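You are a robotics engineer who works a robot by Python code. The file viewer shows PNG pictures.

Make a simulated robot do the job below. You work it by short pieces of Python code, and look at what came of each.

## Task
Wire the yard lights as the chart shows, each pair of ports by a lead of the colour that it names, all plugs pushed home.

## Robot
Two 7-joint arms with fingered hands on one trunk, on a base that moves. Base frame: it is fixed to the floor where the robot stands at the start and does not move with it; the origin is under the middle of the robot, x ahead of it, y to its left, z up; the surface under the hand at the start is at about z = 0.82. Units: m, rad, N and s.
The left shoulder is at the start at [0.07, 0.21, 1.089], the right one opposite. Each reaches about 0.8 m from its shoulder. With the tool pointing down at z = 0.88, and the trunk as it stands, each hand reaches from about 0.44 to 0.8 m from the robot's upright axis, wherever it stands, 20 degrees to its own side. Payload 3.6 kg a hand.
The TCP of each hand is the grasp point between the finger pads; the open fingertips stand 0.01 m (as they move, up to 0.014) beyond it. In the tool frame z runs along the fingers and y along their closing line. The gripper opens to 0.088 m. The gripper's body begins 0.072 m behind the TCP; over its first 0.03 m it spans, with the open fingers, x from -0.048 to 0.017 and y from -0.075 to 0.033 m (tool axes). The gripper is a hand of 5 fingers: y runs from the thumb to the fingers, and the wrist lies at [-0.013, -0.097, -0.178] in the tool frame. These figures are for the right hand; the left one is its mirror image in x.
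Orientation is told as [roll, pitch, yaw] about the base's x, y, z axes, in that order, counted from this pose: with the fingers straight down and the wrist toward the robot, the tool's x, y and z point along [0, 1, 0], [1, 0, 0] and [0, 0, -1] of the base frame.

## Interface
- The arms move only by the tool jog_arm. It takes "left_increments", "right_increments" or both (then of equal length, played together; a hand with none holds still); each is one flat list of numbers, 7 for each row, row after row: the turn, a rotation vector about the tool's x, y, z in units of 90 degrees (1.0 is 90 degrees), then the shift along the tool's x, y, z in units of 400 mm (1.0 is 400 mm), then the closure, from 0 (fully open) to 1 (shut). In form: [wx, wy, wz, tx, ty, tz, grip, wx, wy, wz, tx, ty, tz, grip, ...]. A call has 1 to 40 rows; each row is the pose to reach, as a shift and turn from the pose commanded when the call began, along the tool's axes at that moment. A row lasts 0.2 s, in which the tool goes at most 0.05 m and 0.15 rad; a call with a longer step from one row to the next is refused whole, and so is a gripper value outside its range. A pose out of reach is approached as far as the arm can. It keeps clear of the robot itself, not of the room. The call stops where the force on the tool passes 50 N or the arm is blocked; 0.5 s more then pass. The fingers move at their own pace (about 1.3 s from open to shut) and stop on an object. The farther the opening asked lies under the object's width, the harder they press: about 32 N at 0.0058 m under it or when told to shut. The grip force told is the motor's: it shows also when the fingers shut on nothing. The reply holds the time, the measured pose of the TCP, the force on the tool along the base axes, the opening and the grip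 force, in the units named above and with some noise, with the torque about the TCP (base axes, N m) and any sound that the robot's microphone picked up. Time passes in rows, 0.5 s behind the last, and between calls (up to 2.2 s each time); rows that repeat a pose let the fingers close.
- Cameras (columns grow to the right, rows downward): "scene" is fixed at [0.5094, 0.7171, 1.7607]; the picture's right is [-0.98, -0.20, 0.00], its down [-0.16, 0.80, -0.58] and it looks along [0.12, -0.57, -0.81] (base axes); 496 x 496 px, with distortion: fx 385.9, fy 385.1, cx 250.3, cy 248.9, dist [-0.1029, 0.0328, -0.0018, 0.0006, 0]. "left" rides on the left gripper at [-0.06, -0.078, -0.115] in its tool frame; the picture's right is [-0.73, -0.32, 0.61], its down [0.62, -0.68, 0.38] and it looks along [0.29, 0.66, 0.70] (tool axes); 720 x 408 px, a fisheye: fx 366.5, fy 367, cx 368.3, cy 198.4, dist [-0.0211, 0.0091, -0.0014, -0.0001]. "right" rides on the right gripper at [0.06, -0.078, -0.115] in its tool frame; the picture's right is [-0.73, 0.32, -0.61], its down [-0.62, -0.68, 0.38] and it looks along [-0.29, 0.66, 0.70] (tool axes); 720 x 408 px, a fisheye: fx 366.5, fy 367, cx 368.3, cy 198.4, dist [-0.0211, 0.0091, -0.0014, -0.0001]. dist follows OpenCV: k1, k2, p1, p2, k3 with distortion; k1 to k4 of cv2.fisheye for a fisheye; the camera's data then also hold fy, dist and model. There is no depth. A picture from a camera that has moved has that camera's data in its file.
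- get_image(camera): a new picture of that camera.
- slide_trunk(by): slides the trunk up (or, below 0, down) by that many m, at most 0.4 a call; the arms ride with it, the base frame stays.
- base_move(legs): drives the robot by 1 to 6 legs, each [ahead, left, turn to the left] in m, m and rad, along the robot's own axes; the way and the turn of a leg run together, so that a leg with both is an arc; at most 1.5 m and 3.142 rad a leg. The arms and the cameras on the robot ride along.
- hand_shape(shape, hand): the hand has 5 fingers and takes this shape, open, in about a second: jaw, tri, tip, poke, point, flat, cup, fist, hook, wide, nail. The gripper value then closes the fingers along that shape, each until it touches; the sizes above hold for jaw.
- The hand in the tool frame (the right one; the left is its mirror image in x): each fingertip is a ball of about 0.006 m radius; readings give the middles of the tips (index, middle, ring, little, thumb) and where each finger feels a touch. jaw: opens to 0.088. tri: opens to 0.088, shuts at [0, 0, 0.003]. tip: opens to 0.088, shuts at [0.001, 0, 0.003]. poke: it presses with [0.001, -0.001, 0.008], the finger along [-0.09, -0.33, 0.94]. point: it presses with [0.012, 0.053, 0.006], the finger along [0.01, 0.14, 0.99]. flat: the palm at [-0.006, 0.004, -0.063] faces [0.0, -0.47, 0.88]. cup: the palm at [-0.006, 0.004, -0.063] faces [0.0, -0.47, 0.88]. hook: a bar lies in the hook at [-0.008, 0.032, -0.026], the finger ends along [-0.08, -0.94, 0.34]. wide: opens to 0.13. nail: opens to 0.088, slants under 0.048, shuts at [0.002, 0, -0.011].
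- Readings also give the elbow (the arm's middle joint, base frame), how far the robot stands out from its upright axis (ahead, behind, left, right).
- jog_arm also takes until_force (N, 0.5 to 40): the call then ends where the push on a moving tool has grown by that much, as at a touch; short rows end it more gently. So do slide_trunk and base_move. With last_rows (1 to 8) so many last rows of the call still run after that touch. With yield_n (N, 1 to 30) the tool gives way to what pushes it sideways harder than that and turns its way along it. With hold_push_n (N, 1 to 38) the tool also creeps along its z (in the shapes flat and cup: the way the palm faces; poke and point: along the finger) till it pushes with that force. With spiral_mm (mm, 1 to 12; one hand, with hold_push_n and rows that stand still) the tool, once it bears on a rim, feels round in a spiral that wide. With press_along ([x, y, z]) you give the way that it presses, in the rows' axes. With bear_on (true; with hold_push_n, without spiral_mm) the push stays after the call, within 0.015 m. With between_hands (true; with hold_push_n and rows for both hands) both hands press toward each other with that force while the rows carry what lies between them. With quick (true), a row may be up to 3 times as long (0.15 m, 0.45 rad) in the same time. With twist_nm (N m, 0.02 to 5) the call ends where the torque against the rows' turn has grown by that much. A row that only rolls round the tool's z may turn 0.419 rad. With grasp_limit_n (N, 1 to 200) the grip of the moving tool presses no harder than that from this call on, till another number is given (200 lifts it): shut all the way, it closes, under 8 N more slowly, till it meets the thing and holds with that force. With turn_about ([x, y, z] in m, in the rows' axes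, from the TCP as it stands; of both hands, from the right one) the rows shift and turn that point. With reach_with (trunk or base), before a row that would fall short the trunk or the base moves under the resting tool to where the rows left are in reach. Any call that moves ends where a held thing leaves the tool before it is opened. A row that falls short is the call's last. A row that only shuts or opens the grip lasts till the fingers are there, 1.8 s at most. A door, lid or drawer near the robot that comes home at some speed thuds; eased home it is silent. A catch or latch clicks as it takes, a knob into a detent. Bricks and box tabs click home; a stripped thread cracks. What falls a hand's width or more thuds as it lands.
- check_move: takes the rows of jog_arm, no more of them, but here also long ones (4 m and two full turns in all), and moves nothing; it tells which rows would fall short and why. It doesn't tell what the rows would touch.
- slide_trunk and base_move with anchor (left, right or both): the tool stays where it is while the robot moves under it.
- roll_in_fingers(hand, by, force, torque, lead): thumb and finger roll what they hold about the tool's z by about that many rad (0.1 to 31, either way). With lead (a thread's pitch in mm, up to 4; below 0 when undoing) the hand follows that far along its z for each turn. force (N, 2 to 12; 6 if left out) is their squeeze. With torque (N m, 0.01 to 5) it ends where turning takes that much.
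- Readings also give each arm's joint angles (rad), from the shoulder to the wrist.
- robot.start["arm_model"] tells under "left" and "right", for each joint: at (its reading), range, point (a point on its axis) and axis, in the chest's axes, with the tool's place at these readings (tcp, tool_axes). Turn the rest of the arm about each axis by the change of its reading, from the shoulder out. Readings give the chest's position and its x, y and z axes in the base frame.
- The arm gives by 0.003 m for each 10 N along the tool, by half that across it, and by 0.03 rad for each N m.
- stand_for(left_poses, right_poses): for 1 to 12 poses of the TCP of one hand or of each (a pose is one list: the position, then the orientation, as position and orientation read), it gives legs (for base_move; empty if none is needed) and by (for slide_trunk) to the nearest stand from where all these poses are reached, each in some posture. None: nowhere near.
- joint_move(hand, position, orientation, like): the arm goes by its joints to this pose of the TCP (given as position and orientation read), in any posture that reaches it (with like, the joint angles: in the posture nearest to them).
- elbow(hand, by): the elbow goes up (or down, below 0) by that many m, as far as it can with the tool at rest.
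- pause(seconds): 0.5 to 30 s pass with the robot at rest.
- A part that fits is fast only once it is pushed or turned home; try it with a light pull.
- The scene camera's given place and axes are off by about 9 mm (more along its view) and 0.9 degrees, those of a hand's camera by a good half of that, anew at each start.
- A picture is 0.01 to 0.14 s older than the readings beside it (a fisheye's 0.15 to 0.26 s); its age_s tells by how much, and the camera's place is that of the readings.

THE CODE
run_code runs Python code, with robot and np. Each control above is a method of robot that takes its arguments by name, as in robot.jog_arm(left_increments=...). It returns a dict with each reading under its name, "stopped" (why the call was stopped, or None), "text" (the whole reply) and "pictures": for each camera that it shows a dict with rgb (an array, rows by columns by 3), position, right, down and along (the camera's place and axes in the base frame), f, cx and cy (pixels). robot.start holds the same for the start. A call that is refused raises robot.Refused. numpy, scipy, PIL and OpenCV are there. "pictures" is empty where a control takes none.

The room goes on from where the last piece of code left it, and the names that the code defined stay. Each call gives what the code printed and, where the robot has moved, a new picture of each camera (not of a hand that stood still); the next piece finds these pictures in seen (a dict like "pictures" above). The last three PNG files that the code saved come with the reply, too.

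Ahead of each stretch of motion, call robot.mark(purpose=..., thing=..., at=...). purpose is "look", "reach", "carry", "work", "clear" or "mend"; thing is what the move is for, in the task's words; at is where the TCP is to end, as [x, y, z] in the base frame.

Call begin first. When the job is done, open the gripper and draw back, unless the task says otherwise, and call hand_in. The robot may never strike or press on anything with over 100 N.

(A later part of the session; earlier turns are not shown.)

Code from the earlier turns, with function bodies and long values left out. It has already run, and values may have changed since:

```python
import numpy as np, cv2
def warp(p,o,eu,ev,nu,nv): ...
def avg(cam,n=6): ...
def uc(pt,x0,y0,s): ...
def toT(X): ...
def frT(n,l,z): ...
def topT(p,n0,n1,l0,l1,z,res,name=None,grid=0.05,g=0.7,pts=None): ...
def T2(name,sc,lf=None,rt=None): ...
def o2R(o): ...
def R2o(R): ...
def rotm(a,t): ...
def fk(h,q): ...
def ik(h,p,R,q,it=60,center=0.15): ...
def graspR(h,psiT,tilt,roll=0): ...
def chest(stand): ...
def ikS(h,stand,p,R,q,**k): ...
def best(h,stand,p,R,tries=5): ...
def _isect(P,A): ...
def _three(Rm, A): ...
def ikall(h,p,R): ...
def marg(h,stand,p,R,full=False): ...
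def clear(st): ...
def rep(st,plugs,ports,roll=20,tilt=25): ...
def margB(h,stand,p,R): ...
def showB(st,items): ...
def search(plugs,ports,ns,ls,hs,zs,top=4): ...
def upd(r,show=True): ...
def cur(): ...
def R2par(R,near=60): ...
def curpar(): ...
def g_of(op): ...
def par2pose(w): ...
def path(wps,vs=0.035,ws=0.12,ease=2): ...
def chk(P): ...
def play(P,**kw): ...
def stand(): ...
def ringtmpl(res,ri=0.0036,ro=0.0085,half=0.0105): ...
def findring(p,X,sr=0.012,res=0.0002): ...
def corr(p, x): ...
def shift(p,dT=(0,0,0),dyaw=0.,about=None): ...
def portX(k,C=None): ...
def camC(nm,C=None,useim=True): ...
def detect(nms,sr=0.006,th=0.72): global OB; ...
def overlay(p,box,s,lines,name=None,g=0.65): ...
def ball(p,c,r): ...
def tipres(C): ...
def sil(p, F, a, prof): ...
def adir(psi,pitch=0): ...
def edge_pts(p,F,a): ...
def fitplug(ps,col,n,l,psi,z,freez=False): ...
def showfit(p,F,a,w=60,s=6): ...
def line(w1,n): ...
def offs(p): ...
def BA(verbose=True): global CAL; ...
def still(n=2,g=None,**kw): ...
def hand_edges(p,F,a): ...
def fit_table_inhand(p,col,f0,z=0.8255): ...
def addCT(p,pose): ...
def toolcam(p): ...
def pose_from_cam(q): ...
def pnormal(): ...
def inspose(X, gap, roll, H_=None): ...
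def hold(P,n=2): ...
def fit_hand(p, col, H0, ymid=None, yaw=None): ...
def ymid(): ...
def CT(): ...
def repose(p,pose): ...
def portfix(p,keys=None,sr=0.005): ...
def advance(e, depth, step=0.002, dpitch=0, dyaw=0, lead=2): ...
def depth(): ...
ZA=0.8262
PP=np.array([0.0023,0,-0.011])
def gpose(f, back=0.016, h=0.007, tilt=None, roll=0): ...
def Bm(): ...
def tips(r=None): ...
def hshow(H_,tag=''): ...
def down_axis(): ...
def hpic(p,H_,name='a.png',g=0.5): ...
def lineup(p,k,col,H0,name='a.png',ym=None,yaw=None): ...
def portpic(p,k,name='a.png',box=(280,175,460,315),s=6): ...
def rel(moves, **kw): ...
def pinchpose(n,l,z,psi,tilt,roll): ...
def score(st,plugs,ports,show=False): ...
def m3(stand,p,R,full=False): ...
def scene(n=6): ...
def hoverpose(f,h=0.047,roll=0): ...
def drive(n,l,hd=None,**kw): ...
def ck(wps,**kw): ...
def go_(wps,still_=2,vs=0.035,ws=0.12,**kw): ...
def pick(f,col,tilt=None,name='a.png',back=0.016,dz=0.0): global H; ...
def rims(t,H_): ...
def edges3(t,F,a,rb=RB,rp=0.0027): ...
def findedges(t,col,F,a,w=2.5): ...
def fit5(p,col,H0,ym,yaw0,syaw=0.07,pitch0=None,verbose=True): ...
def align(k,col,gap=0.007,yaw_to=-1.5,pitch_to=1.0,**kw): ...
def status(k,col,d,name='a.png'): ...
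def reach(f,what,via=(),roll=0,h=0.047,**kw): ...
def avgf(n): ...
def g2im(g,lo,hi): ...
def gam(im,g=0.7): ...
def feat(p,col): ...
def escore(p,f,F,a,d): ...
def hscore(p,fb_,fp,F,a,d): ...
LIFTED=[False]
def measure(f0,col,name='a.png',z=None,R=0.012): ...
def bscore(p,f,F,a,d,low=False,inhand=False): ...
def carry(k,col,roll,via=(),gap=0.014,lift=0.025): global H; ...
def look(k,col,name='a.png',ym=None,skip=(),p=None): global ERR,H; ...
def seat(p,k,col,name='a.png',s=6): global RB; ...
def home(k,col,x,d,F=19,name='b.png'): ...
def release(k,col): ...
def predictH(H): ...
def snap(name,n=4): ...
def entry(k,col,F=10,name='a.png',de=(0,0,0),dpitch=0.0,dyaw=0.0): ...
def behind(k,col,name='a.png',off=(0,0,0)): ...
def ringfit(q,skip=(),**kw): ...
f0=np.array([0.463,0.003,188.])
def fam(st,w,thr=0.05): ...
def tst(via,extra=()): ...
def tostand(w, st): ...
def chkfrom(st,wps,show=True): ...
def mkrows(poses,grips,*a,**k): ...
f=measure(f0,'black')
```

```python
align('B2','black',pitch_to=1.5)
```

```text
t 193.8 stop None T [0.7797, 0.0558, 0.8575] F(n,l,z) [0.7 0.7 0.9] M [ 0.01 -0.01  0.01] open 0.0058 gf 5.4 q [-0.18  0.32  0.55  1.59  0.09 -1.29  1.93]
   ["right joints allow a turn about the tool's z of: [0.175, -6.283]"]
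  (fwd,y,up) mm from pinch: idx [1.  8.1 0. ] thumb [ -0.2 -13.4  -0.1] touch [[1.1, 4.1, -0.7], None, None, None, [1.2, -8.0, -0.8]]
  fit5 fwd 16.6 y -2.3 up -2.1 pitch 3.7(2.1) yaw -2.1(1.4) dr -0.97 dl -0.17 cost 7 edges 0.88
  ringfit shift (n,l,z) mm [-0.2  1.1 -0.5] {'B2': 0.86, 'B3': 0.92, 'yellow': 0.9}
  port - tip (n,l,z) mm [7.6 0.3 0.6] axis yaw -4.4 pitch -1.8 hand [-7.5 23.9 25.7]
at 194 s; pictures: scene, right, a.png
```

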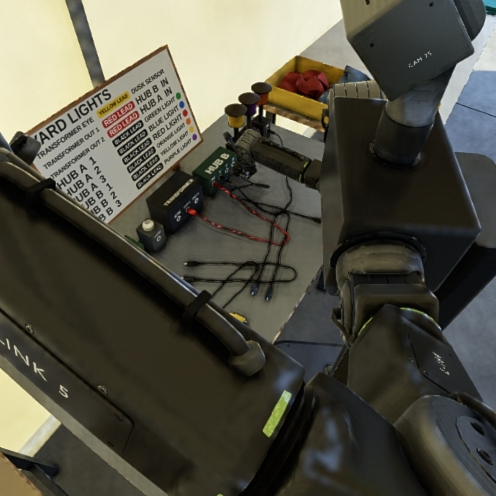

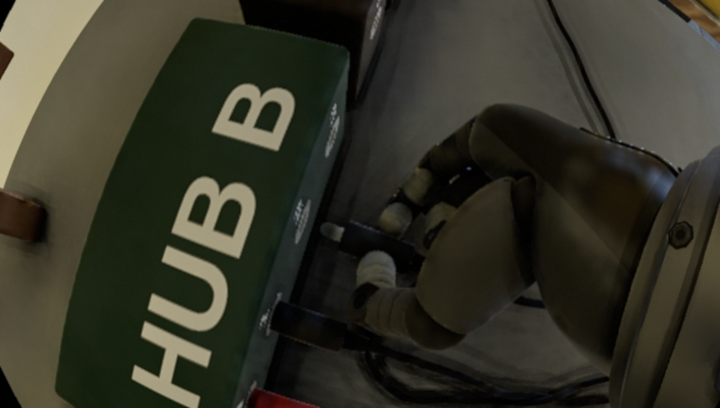

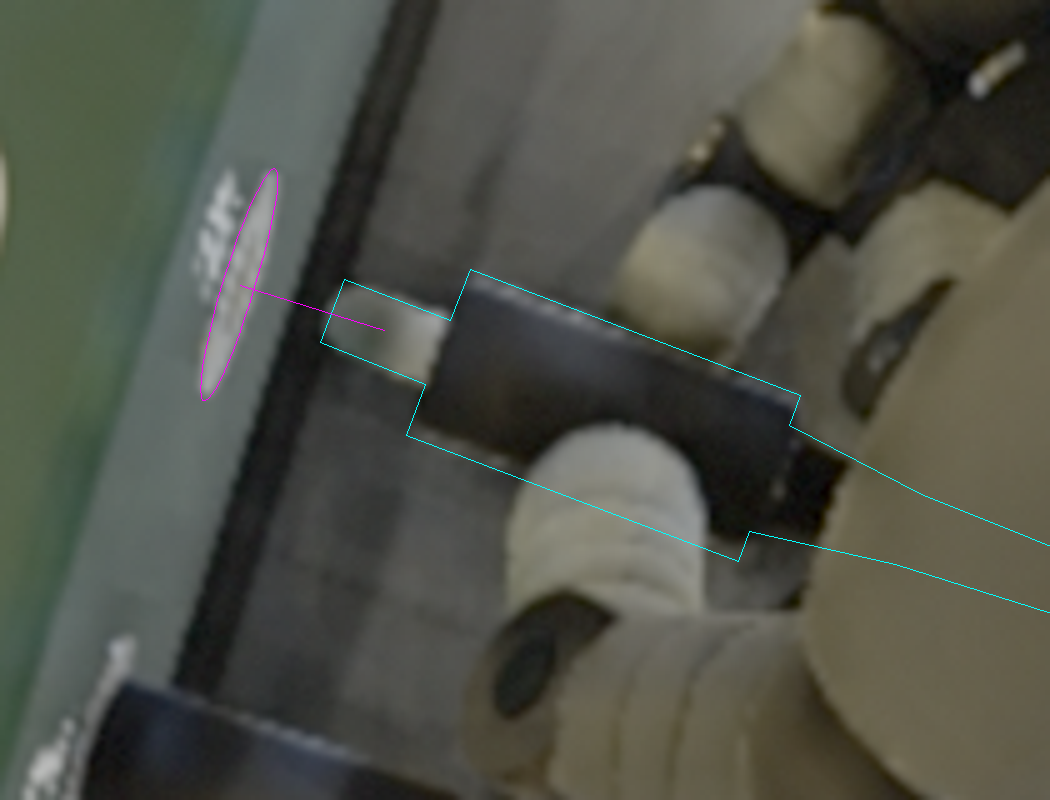

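```python
ERR=(np.array([0.0076,0.0,0.0002]),-2.5,0.3)
entry('B2','black',F=10)
```

```text
t 196.4 stop stopped in row 10 (right hand): the force on the tool changed by as much as was asked; the commanded pose now lies on the row's line, as far along as the tool got T [0.7963, 0.0569, 0.8569] F(n,l,z) [-2.8 -2.5  0.8] M [-0.02 -0.01 -0.02] open 0.0064 gf 13.1 q [-0.12  0.34  0.54  1.52  0.09 -1.28  1.92]
   ["right joints allow a turn about the tool's z of: [0.175, -3.316]", "stopped in row 10 (right hand): the force on the tool changed by as much as was asked; the commanded pose now lies on the row's line, as far along as the tool got"]
  (fwd,y,up) mm from pinch: idx [2.5 8.1 0.1] thumb [ -2.7 -11.9  -0.2] touch [[5.0, 3.8, -1.6], None, None, None, [0.1, -7.7, -1.7]]
  hand says pin 9.0 mm in
at 196 s; pictures: scene, right, a.png
```

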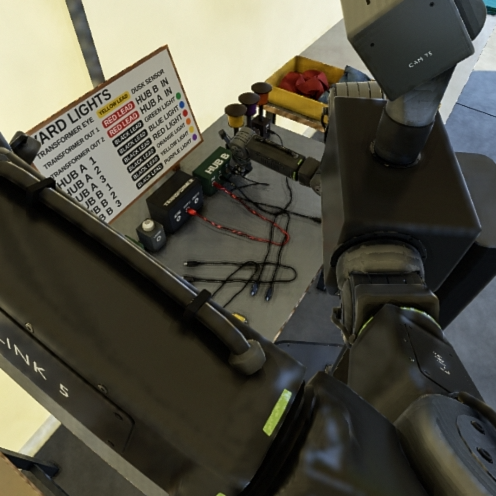

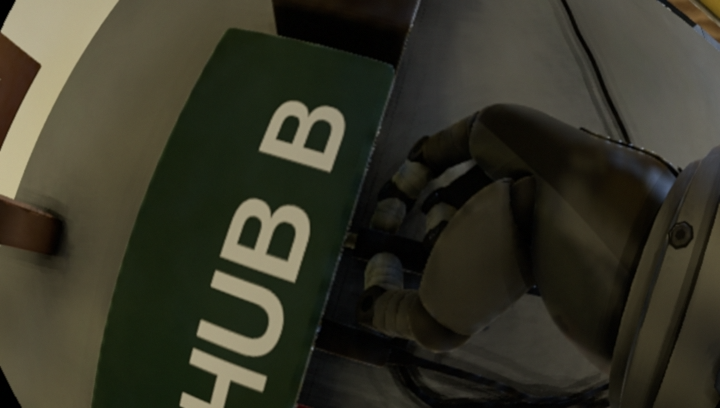

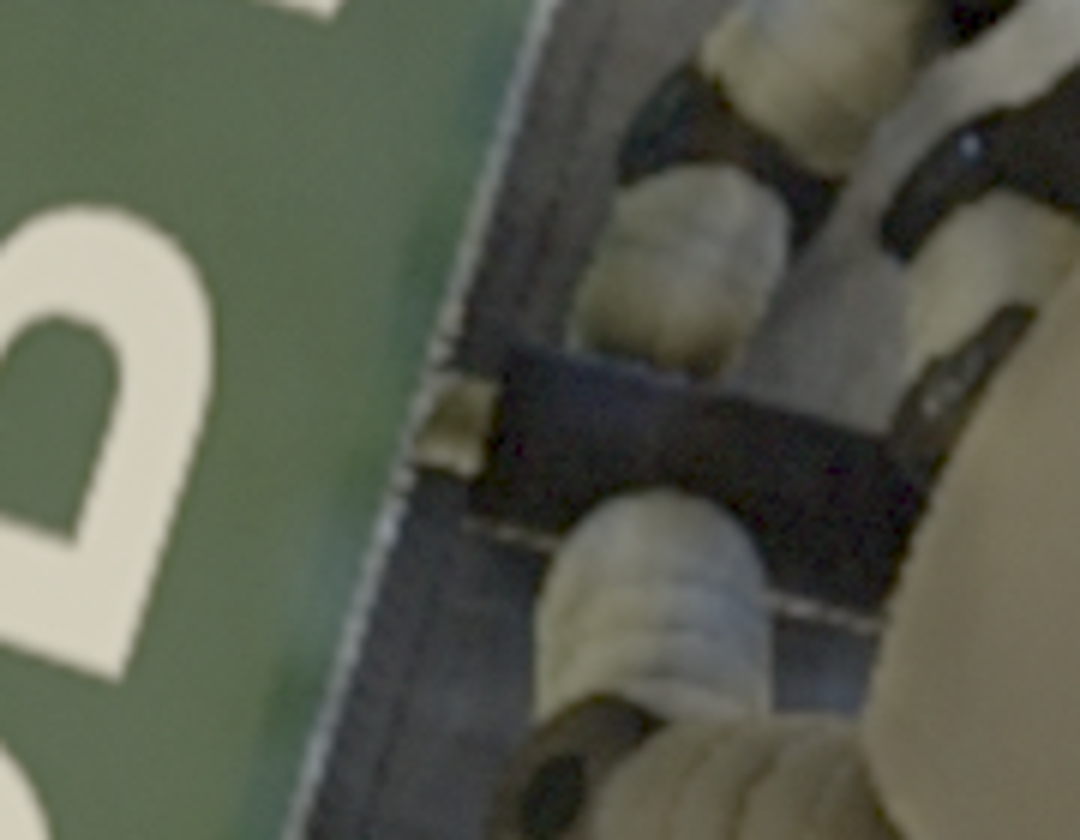

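```python
x,d=behind('B2','black')
```

```text
t 198.1 stop None T [0.7722, 0.0547, 0.8558] F(n,l,z) [ 0.7 -0.6  0.3] M [ 0.   -0.03  0.01] open 0.0236 gf 0.1 q [-0.2   0.3   0.56  1.6   0.09 -1.28  1.92]
   ["right joints allow a turn about the tool's z of: [0.175, -6.283]"]
  ringfit shift (n,l,z) mm [ 0.3 -0.2 -0.2] {'B3': 0.95, 'yellow': 0.95}
  seat B2 gap 4.3 mm, off 0.7 mm, angle -1.5 deg, score 0.35
  pinch - port (n,l,z) mm [-40.3  -3.6  -0.3]
at 198 s; pictures: scene, right, a.png
```

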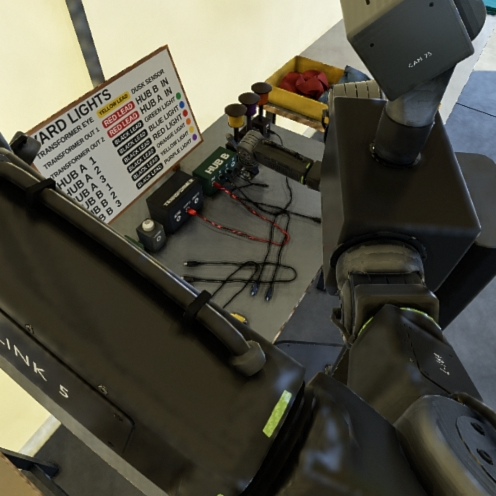

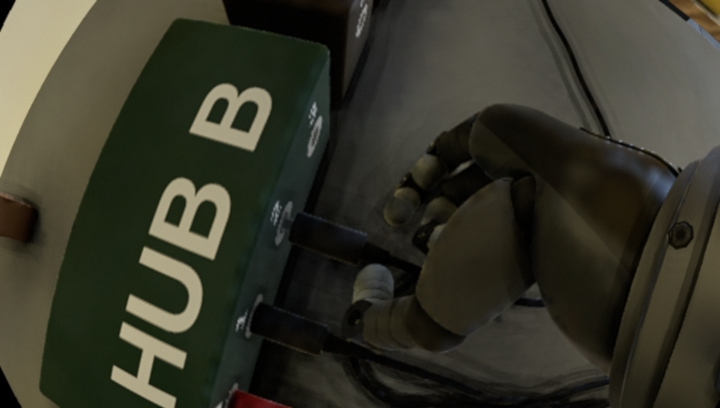

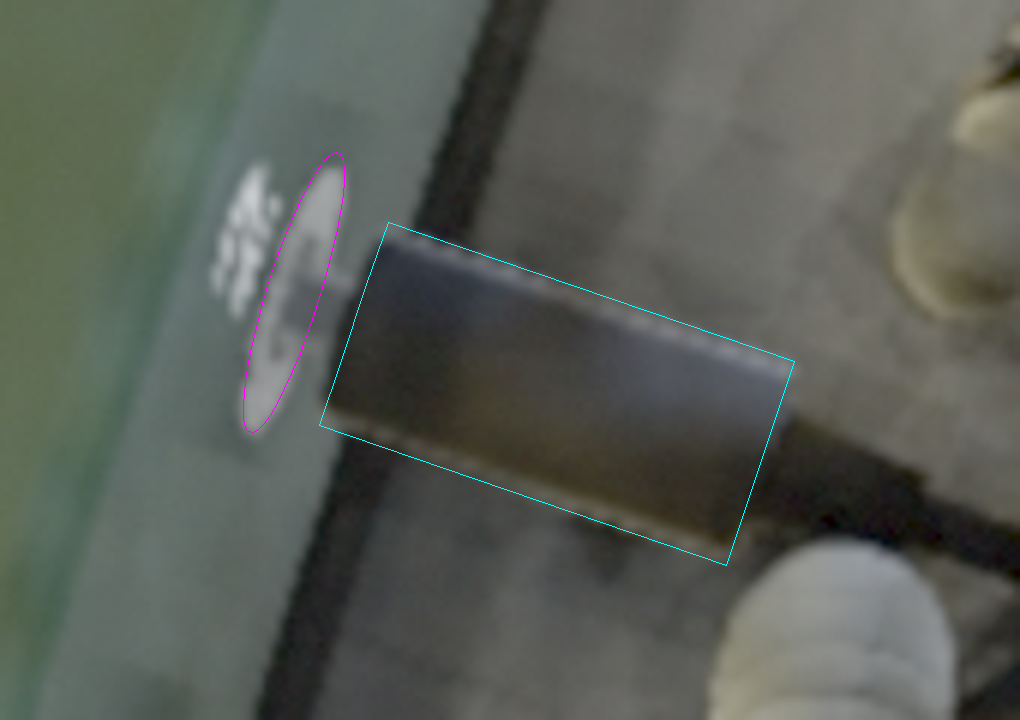

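```python
def home(k,col,x,d,F=19,name='b.png',dz=0.0,rise=0.0):
    if not 1.5<x[0]<6.5: raise RuntimeError('odd gap')
    c=np.array([-0.0345-x[0]*1e-3,-0.0016,-0.0012+dz])-d;c=np.clip(c,-0.004,0.004)
    r=rel([(c[0],c[1],c[2],1.0)]*2,grasp_limit_n=11);tips()
    t=r.get('right_touch');u=[(Bm()@(v-PP))[2] for v in (t or []) if v is not None]
    if len(u)<2 or np.mean(u)>0.0016 or np.mean(u)<-0.004: print('  grip on the neck looks off',np.round(np.array(u)*1e3,1));seat(snap('last',6),k,col,name);return False
    return push(k,col,F,name,rise)
def push(k,col,F=19,name='b.png',rise=0.0):
    r=rel([(0.0028*i,0,rise*i,1.0) for i in range(1,9)],until_force=F);tips()
    ok='snap' in r['text'];print('  snap heard:',ok)
    if not ok: seat(snap('last',6),k,col,name)
    return ok
if home('B2','black',x,d): release('B2','black')
```

```text
t 199.1 stop None T [0.7736, 0.0561, 0.8552] F(n,l,z) [0.3 0.3 0.3] M [0.02 0.03 0.  ] open 0.0069 gf 4.2 q [-0.2   0.3   0.56  1.6   0.09 -1.28  1.92]
   ["right joints allow a turn about the tool's z of: [0.175, -6.283]"]
  (fwd,y,up) mm from pinch: idx [1.  4.9 0.2] thumb [ -0.5 -14.2  -0.3] touch [[1.9, -0.1, -1.5], None, None, None, None]
  grip on the neck looks off [-1.5]
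  ringfit shift (n,l,z) mm [-0.3  0.6  0.7] {'B3': 0.96, 'yellow': 0.96}
  seat B2 gap 4.6 mm, off 1.5 mm, angle -0.7 deg, score 0.37
  pinch - port (n,l,z) mm [-39.6  -1.4  -0. ]
at 199 s; pictures: scene, right, b.png
```

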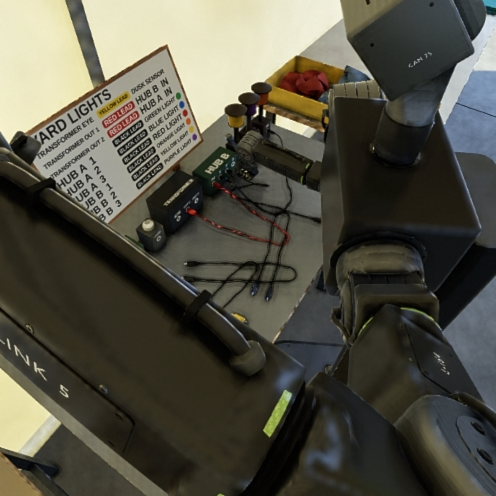

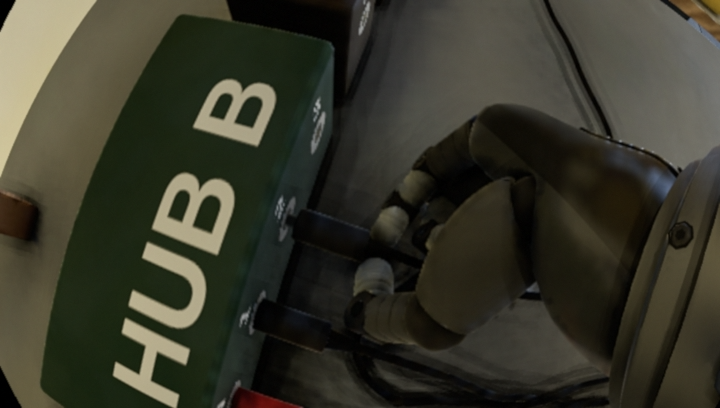

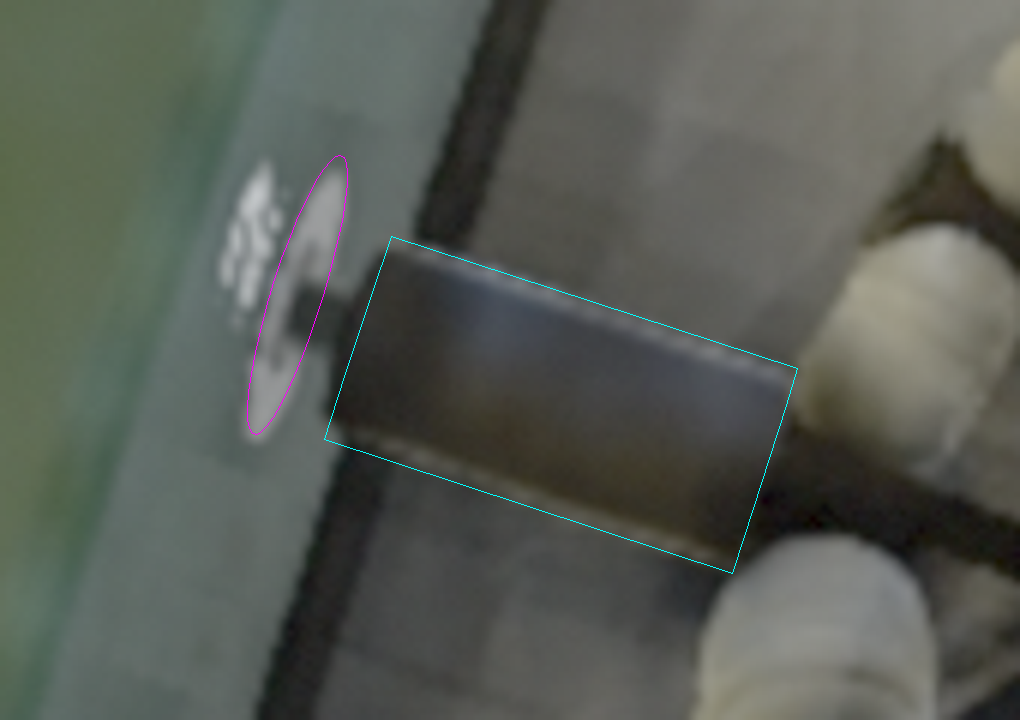

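```python
def home(k,col,x,d,F=19,name='b.png',dz=0.0,rise=0.0):
    if not 1.5<x[0]<6.5: raise RuntimeError('odd gap')
    c=np.array([-0.0345-x[0]*1e-3,-0.0016,-0.0014+dz])-d;c=np.clip(c,-0.004,0.004)
    r=rel([(c[0],c[1],c[2],1.0)]*2,grasp_limit_n=11);tips()
    t=r.get('right_touch');u=[(Bm()@(v-PP))[2] for v in (t or []) if v is not None]
    if len(u) and (np.mean(u)>0.0016 or np.mean(u)<-0.004): print('  grip on the neck looks off',np.round(np.array(u)*1e3,1));seat(snap('last',6),k,col,name);return False
    return push(k,col,F,name,rise)
if push('B2','black'): release('B2','black')
```

```text
t 201.2 stop stopped in row 7 (right hand): the force on the tool changed by as much as was asked; the commanded pose now lies on the row's line, as far along as the tool got T [0.7775, 0.0565, 0.8541] F(n,l,z) [-8.3 -1.   1.1] M [ 0.   -0.09 -0.1 ] open 0.0016 gf 11.3 q [-0.17  0.3   0.56  1.58  0.08 -1.28  1.92]
   ["right joints allow a turn about the tool's z of: [0.175, -6.283]", 'heard: snap', "stopped in row 7 (right hand): the force on the tool changed by as much as was asked; the commanded pose now lies on the row's line, as far along as the tool got"]
  (fwd,y,up) mm from pinch: idx [1.7 4.8 1. ] thumb [-1.5 -9.7 -0. ] touch [[4.3, -0.1, -1.6], None, None, None, [0.3, -5.3, -0.2]]
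  snap heard: True
t 202.6 stop None T [0.7757, 0.0554, 0.855] F(n,l,z) [ 2.9  0.  -0.1] M [-0.    0.04  0.03] open 0.0002 gf 11.2 q [-0.19  0.3   0.56  1.6   0.09 -1.28  1.91]
   ["right joints allow a turn about the tool's z of: [0.175, -6.283]"]
  ringfit shift (n,l,z) mm [-0.7  0.2 -1.2] {'B3': 0.95, 'yellow': 0.95}
  seat B2 gap 0.3 mm, off 0.2 mm, angle -0.1 deg, score 0.41
  pinch - port (n,l,z) mm [-37.8  -2.5  -2.1]
t 204.3 stop None T [0.763, 0.0562, 0.8884] F(n,l,z) [-0.2 -0.2 -0.4] M [-0.   -0.02  0.02] open 0.0265 gf 0.0 q [-0.23  0.29  0.6   1.74  0.1  -1.39  1.9 ]
   ["right joints allow a turn about the tool's z of: [0.0, -6.283]"]
at 204 s; pictures: scene, right, c.png
```

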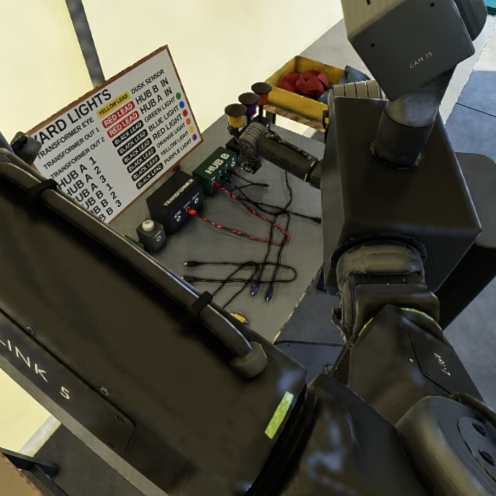

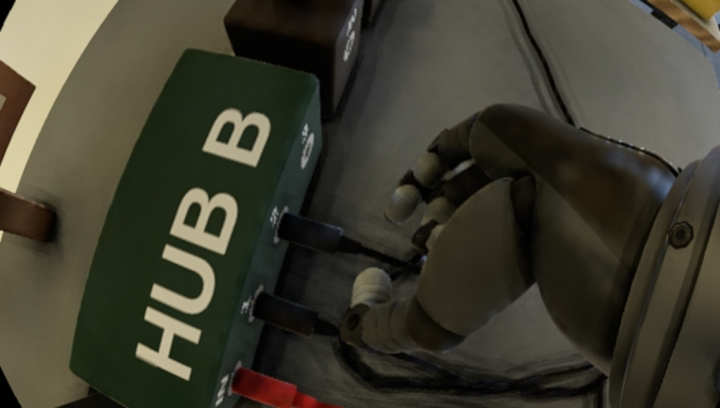

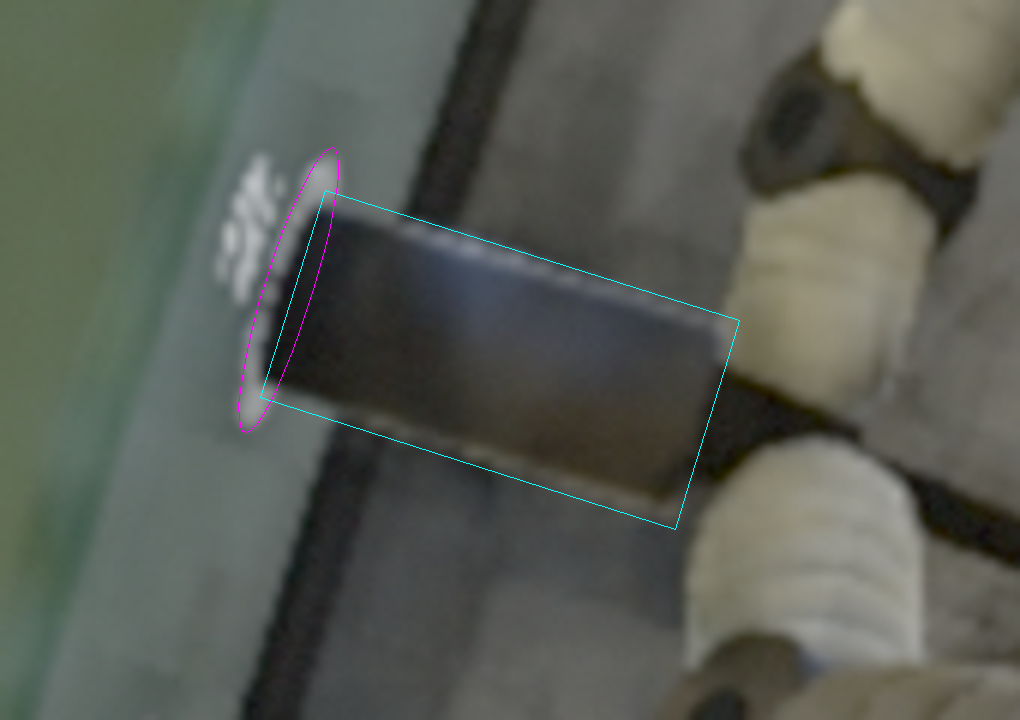

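```python
c=scene(4)
topT(c,0.33,0.9,-0.3,0.55,ZA,0.0008,'a.png')
```

```text
at 204 s; pictures: a.png
```

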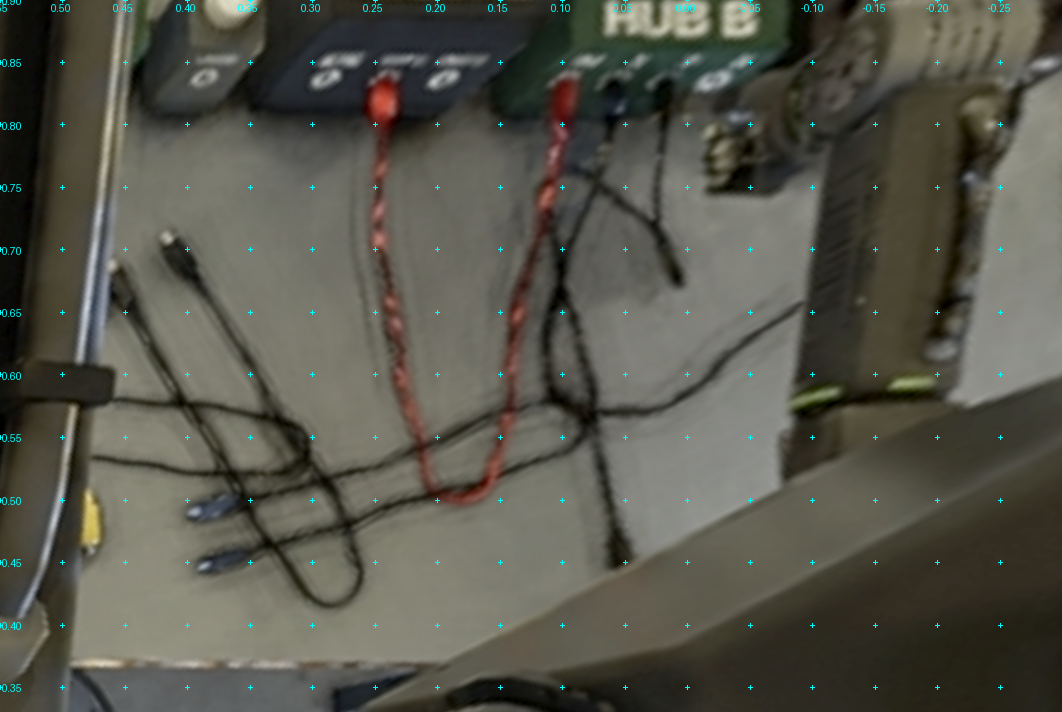

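```python
TILT=30
f0=np.array([0.448,0.387,103.])
reach(f0,'black lead plug',via=[(0.70,0.08,0.895,10,28,15),(0.56,0.2,0.895,65,30,0)])
f=measure(f0,'black')
```

```text
t 209.2 stop None T [0.4485, 0.339, 0.8557] F(n,l,z) [ 0.7 -0.8 -0.3] M [ 0.01 -0.04  0.01] open 0.0265 gf 0.1 q [-0.95  0.44 -0.31  2.11 -0.48 -0.33  1.35]
   ["right joints allow a turn about the tool's z of: [1.047, -5.061]"]
plug [0.45, 0.3851, 106.5964, 0.8262] score 0.68
at 209 s; pictures: scene, right, a.png
```

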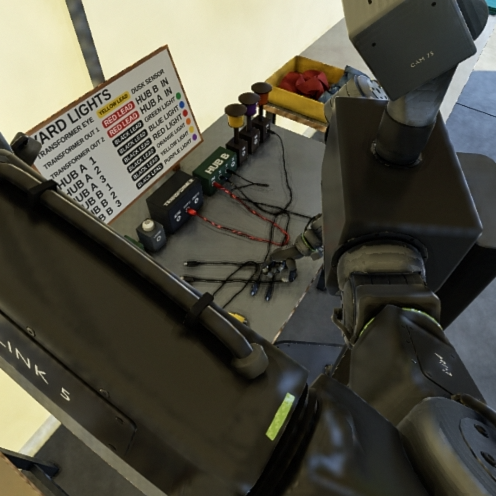

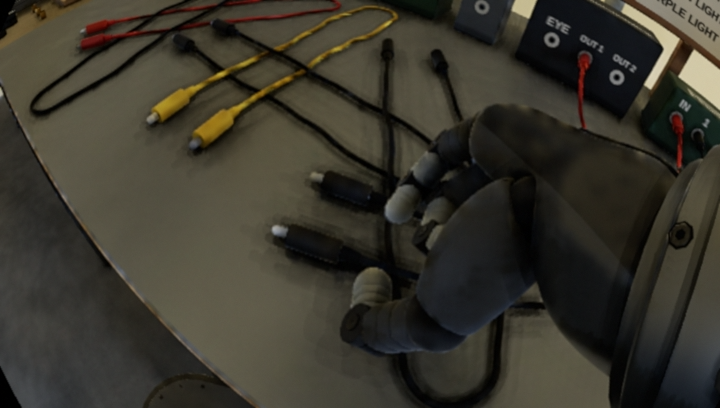

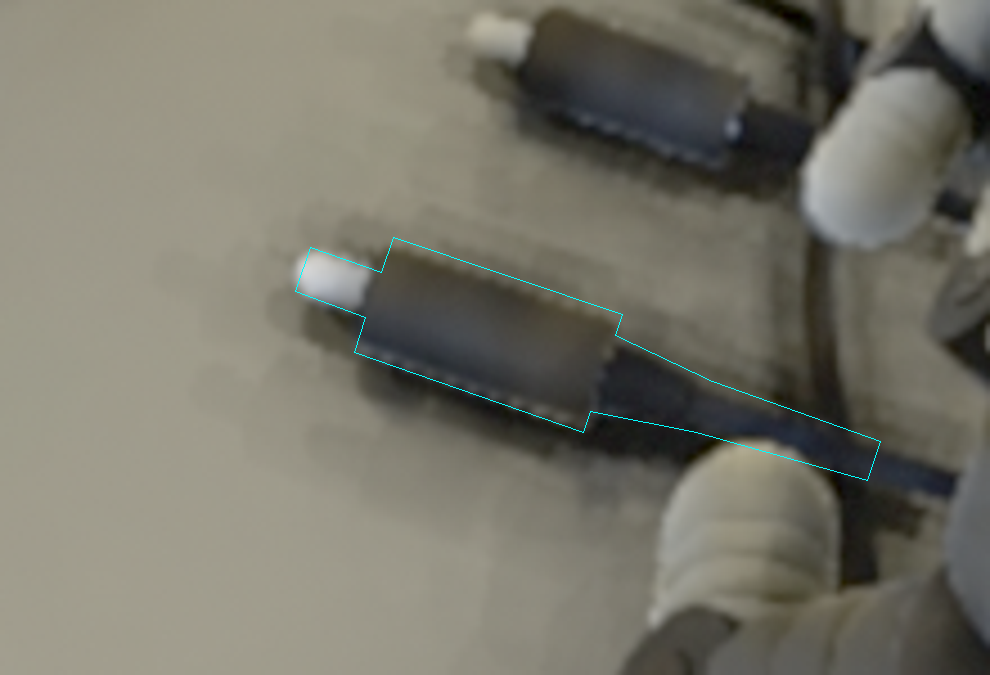

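```python
LIFTED[0]=False; H=pick(f,'black',back=0.016)
```

```text
t 210.7 stop None T [0.4551, 0.3743, 0.8184] F(n,l,z) [-0.2 -0.4 -0.5] M [-0.02 -0.02  0.  ] open 0.0262 gf 0.1 q [-0.77  0.4  -0.41  1.94 -0.46 -0.32  1.31]
   ["right joints allow a turn about the tool's z of: [1.047, -5.236]"]
t 213.9 stop None T [0.4554, 0.3752, 0.8174] F(n,l,z) [ 1.  -2.1  2.6] M [-0.01 -0.03  0.  ] open 0.0033 gf 13.1 q [-0.77  0.4  -0.41  1.94 -0.46 -0.32  1.31]
   ["right joints allow a turn about the tool's z of: [1.047, -5.236]"]
  (fwd,y,up) mm from pinch: idx [ 0.8  3.7 -1. ] thumb [ -0.1 -15.5   0.2] touch [[2.5, 1.4, -1.1], None, None, None, [0.3, -10.9, -0.9]]
  pinch height 8.5
on table front (fwd,y,up) [14.7 -5.  -2. ] at tips [ 0.  -4.4 -1.9] pitch -0.4 yaw -2.3 score 0.59
at 214 s; pictures: scene, right, a.png
```

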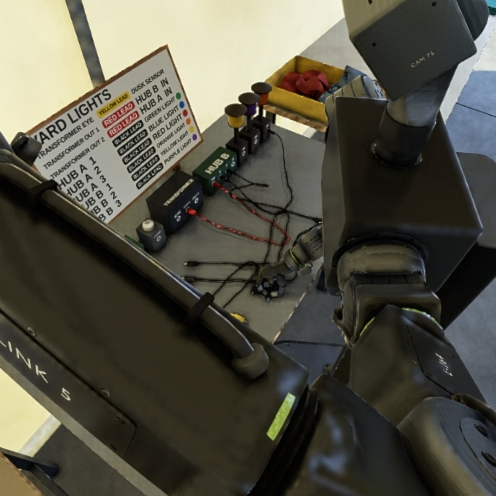

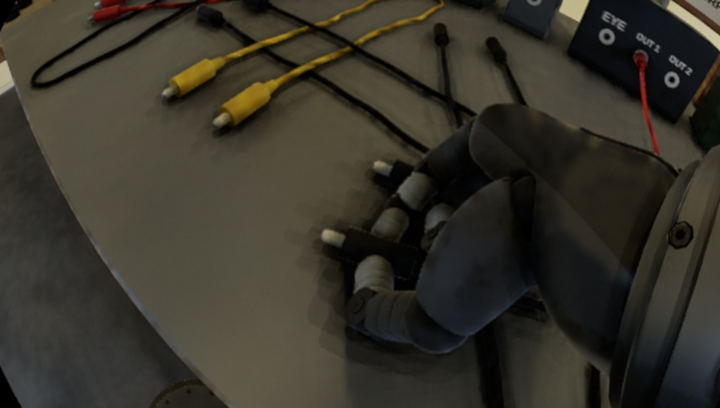

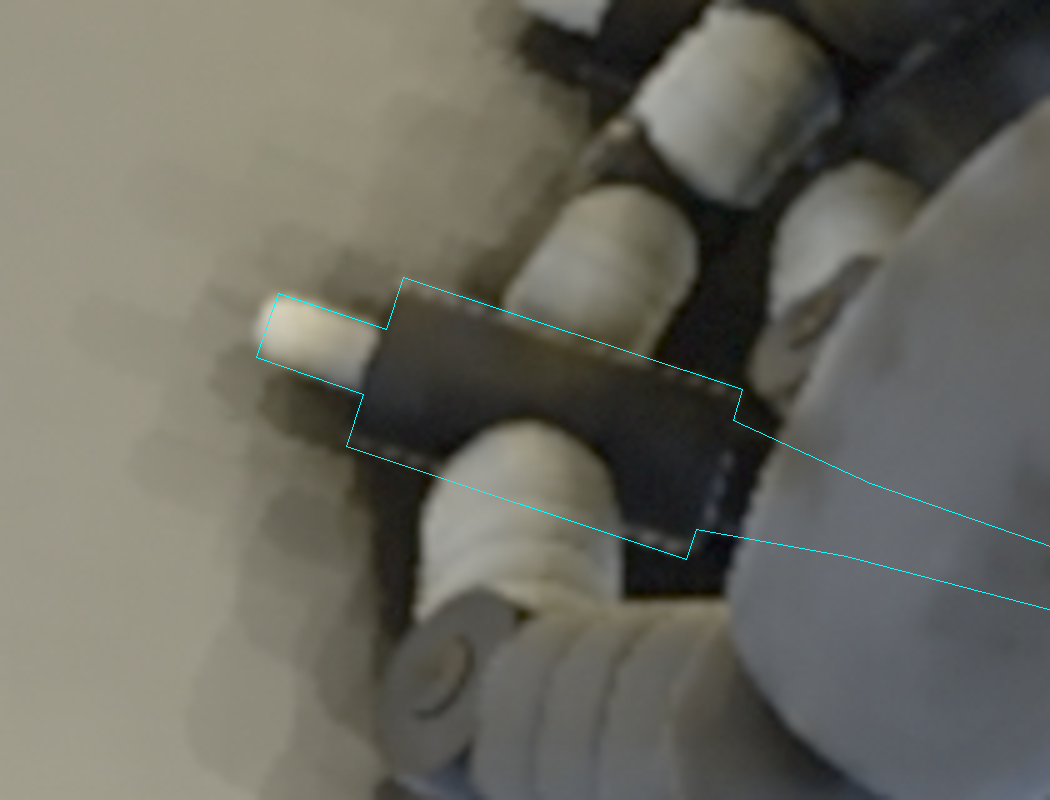

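```python
carry('B3','black',26,via=[(0.455,0.28,0.875,98,30,0),(0.50,0.13,0.885,72,30,0),(0.64,0.025,0.885,25,28,14)])
```

```text
t 222.3 stop None T [0.775, 0.0157, 0.8545] F(n,l,z) [-0.5  0.5 -0.3] M [0.01 0.   0.03] open 0.002 gf 13.1 q [-0.22  0.34  0.65  1.53  0.18 -1.19  1.78]
   ["right joints allow a turn about the tool's z of: [1.745, -2.793]"]
  (fwd,y,up) mm from pinch: idx [ 1.2  4.  -1.4] thumb [ -0.4 -13.6  -0.7] touch [[1.5, 1.2, -4.0], None, None, None, [-0.7, -10.6, -1.1]]
  fit5 fwd 15.2 y -3.9 up -5.0 pitch 1.6(1.9) yaw -4.0(1.3) dr -0.88 dl -0.13 cost 15 edges 0.90
  ringfit shift (n,l,z) mm [ 0.4 -1.1 -0.1] {'B3': 0.95, 'yellow': 0.97}
  port - tip (n,l,z) mm [13.1 -0.5  4.9] axis yaw 1.3 pitch -1.4 hand [-3.8 25.4 25.7]
at 225 s; pictures: scene, right, a.png
```

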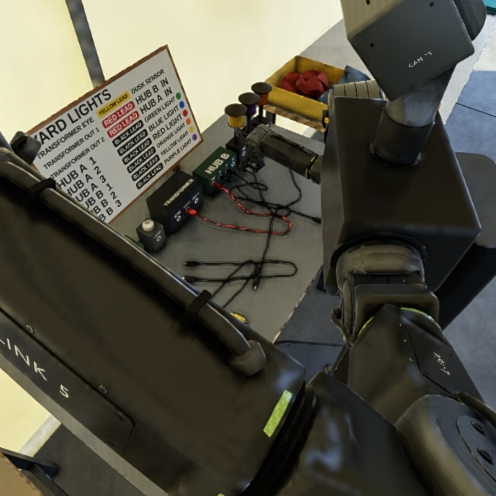

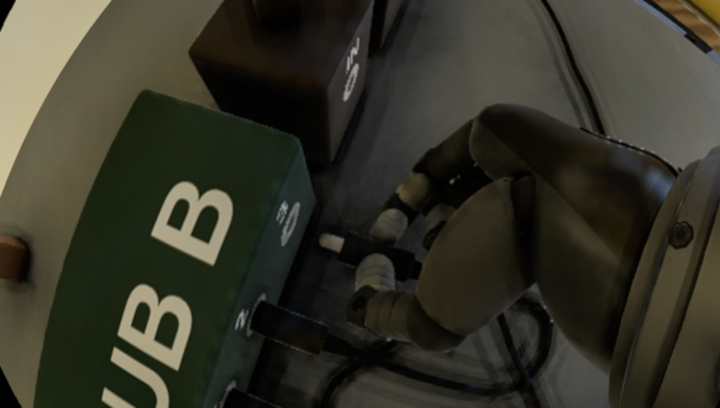

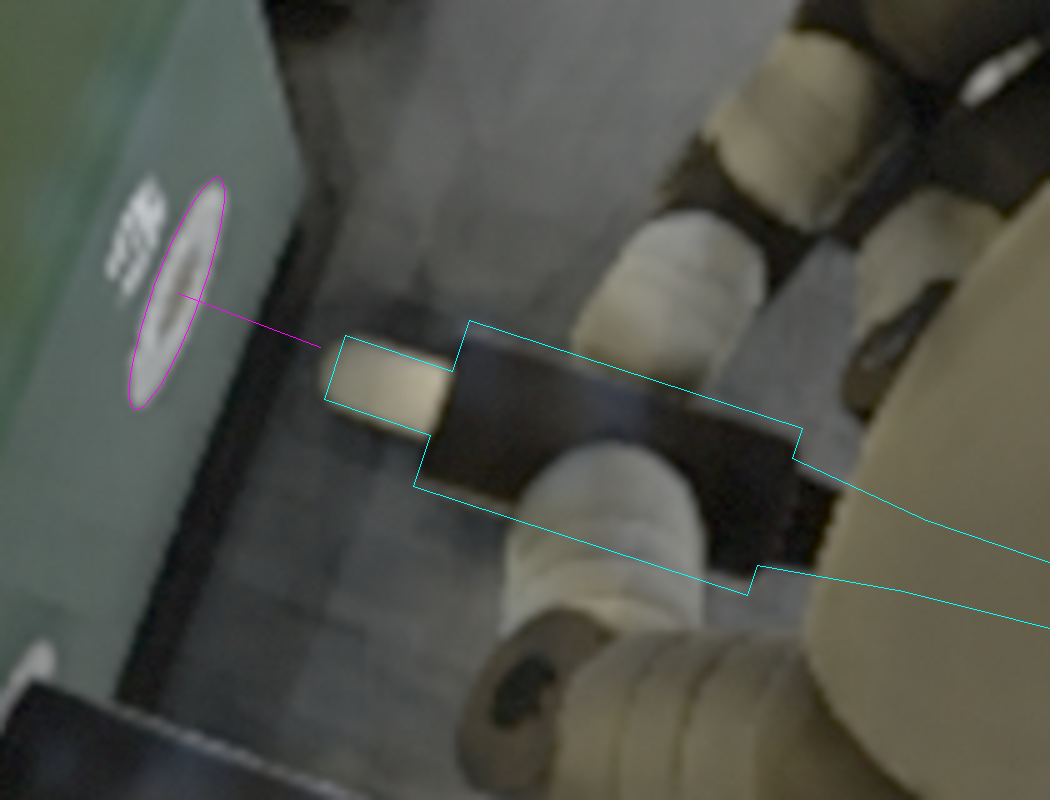

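```python
e,yw,pt=align('B3','black',pitch_to=1.5)
if abs(e[1])<0.003 and abs(e[2])<0.0035 and 0.004<e[0]<0.011 and abs(yw+1.5)<6 and abs(pt)<7 and H['s'] is not None:
    entry('B3','black',F=9,name='b.png')
```

```text
t 225.5 stop None T [0.781, 0.0154, 0.8604] F(n,l,z) [-0.8 -0.1 -0.7] M [ 0.01 -0.05  0.  ] open 0.0019 gf 13.2 q [-0.2   0.32  0.66  1.54  0.14 -1.17  1.82]
   ["right joints allow a turn about the tool's z of: [0.349, -2.793]"]
  (fwd,y,up) mm from pinch: idx [ 1.2  4.  -1.4] thumb [ -0.4 -13.6  -0.7] touch [[1.9, 0.7, -4.5], None, None, None, [0.3, -11.3, -1.2]]
  fit5 fwd 15.1 y -4.3 up -5.0 pitch 0.2(2.8) yaw -2.7(1.8) dr -0.88 dl -0.17 cost 20 edges 0.88
  ringfit shift (n,l,z) mm [ 1.4 -0.1 -1.2] {'B3': 0.93, 'yellow': 0.97}
  port - tip (n,l,z) mm [ 6.4 -0.3 -0.2] axis yaw -2.4 pitch -0.4 hand [-5.5 28.6 26.1]
t 228.7 stop stopped in row 10 (right hand): the force on the tool changed by as much as was asked; the commanded pose now lies on the row's line, as far along as the tool got T [0.7945, 0.0144, 0.8578] F(n,l,z) [-3.4 -1.4 -0.1] M [ 0.03  0.04 -0.03] open 0.0025 gf 12.8 q [-0.16  0.33  0.65  1.5   0.14 -1.16  1.82]
   ["right joints allow a turn about the tool's z of: [0.349, -2.793]", "stopped in row 10 (right hand): the force on the tool changed by as much as was asked; the commanded pose now lies on the row's line, as far along as the tool got"]
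  (fwd,y,up) mm from pinch: idx [ 1.9  4.6 -1.1] thumb [ -0.4 -13.6  -0.7] touch [[2.6, 1.2, -4.9], None, None, None, [-0.4, -10.0, -1.6]]
  hand says pin 7.1 mm in
at 229 s; pictures: scene, right, a.png, b.png
```

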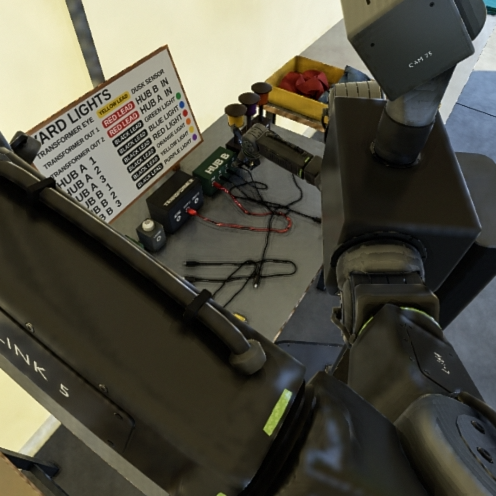

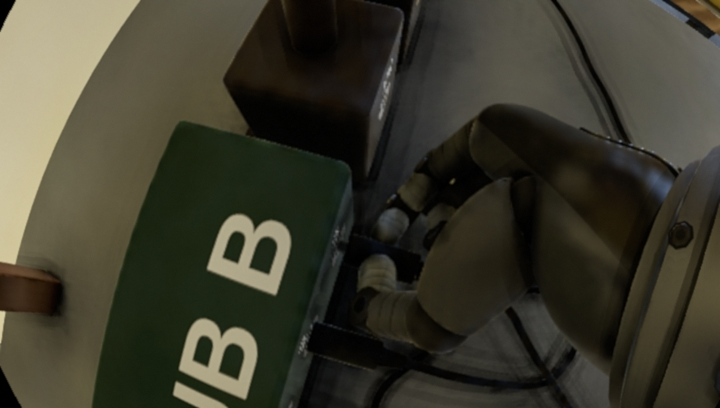

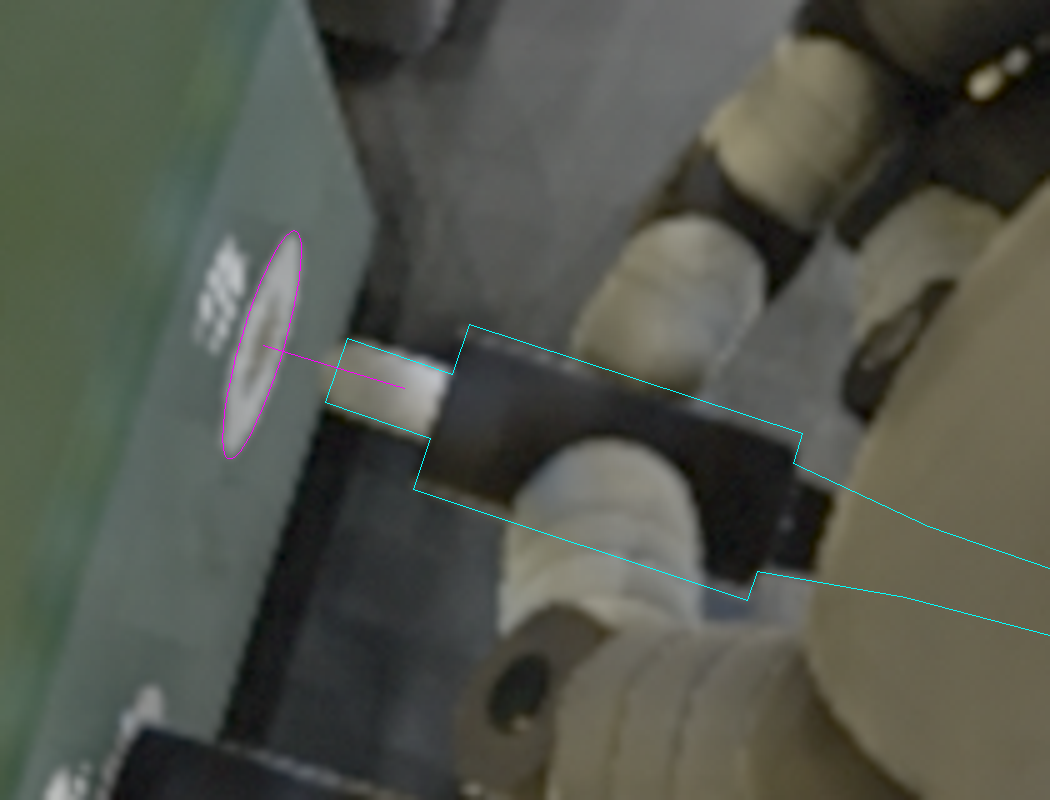

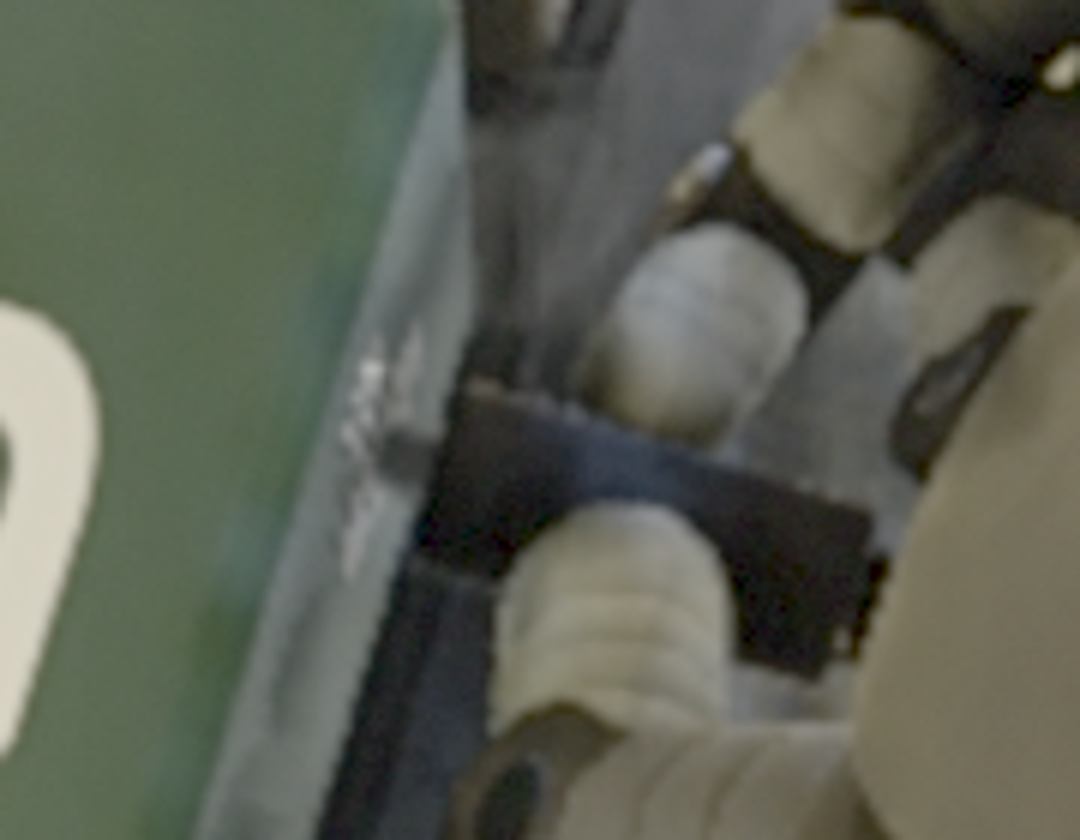

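```python
def finish(k,col,off=(0,0,0),dz=0.0,rise=0.0):
    x,d=behind(k,col,off=off)
    if not 2.5<x[0]<5.8 or abs(x[1])>3 or abs(x[2])>6: print('look first',x);return x,d
    if home(k,col,x,d,dz=dz,rise=rise): release(k,col)
    return x,d
x,d=finish('B3','black')
```

```text
t 230.6 stop None T [0.7736, 0.0201, 0.8551] F(n,l,z) [ 0.8 -0.1  0.2] M [0.03 0.   0.01] open 0.0232 gf 0.2 q [-0.22  0.29  0.66  1.57  0.13 -1.16  1.82]
   ["right joints allow a turn about the tool's z of: [0.349, -2.967]"]
  ringfit shift (n,l,z) mm [ 0.8 -0.1  0.3] {'yellow': 0.97}
  seat B3 gap 3.6 mm, off 0.9 mm, angle -3.8 deg, score 0.35
  pinch - port (n,l,z) mm [-38.9  -0.1  -0.8]
t 231.6 stop None T [0.7733, 0.0184, 0.8537] F(n,l,z) [-0.3 -0.4  0. ] M [-0.01  0.01 -0.02] open 0.0116 gf 1.0 q [-0.22  0.29  0.67  1.56  0.13 -1.15  1.82]
   ["right joints allow a turn about the tool's z of: [0.349, -2.967]"]
  (fwd,y,up) mm from pinch: idx [ 1.   6.5 -0.9] thumb [ -1.4 -16.9   1.3] touch None
t 233.9 stop stopped in row 7 (right hand): the force on the tool changed by as much as was asked; the commanded pose now lies on the row's line, as far along as the tool got T [0.7777, 0.0179, 0.8519] F(n,l,z) [-5.8 -0.7  0.4] M [ 0.02 -0.02 -0.03] open 0.0013 gf 11.0 q [-0.19  0.3   0.66  1.53  0.13 -1.16  1.82]
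   ["right joints allow a turn about the tool's z of: [0.349, -2.793]", 'heard: snap', "stopped in row 7 (right hand): the force on the tool changed by as much as was asked; the commanded pose now lies on the row's line, as far along as the tool got"]
  (fwd,y,up) mm from pinch: idx [ 2.1  2.6 -0.3] thumb [ -2.2 -11.    1.6] touch [[4.7, -0.3, -2.3], None, None, None, [0.2, -7.0, 0.5]]
  snap heard: True
t 234.8 stop None T [0.7775, 0.0197, 0.855] F(n,l,z) [ 1.4 -2.5  0.6] M [-0.03  0.01  0.02] open 0.001 gf 11.6 q [-0.2   0.29  0.67  1.55  0.13 -1.16  1.82]
   ["right joints allow a turn about the tool's z of: [0.349, -2.967]"]
  ringfit shift (n,l,z) mm [ 0.8 -0.6  0.6] {'yellow': 0.98}
  seat B3 gap 0.2 mm, off 1.0 mm, angle -0.1 deg, score 0.50
  pinch - port (n,l,z) mm [-35.   -0.9  -0.6]
t 236.5 stop None T [0.7645, 0.0184, 0.8861] F(n,l,z) [-0.2 -0.2  0.2] M [ 0.04 -0.01 -0.02] open 0.0263 gf 0.0 q [-0.26  0.28  0.7   1.69  0.15 -1.25  1.81]
   ["right joints allow a turn about the tool's z of: [0.175, -6.283]"]
at 237 s; pictures: scene, right, a.png, c.png
```

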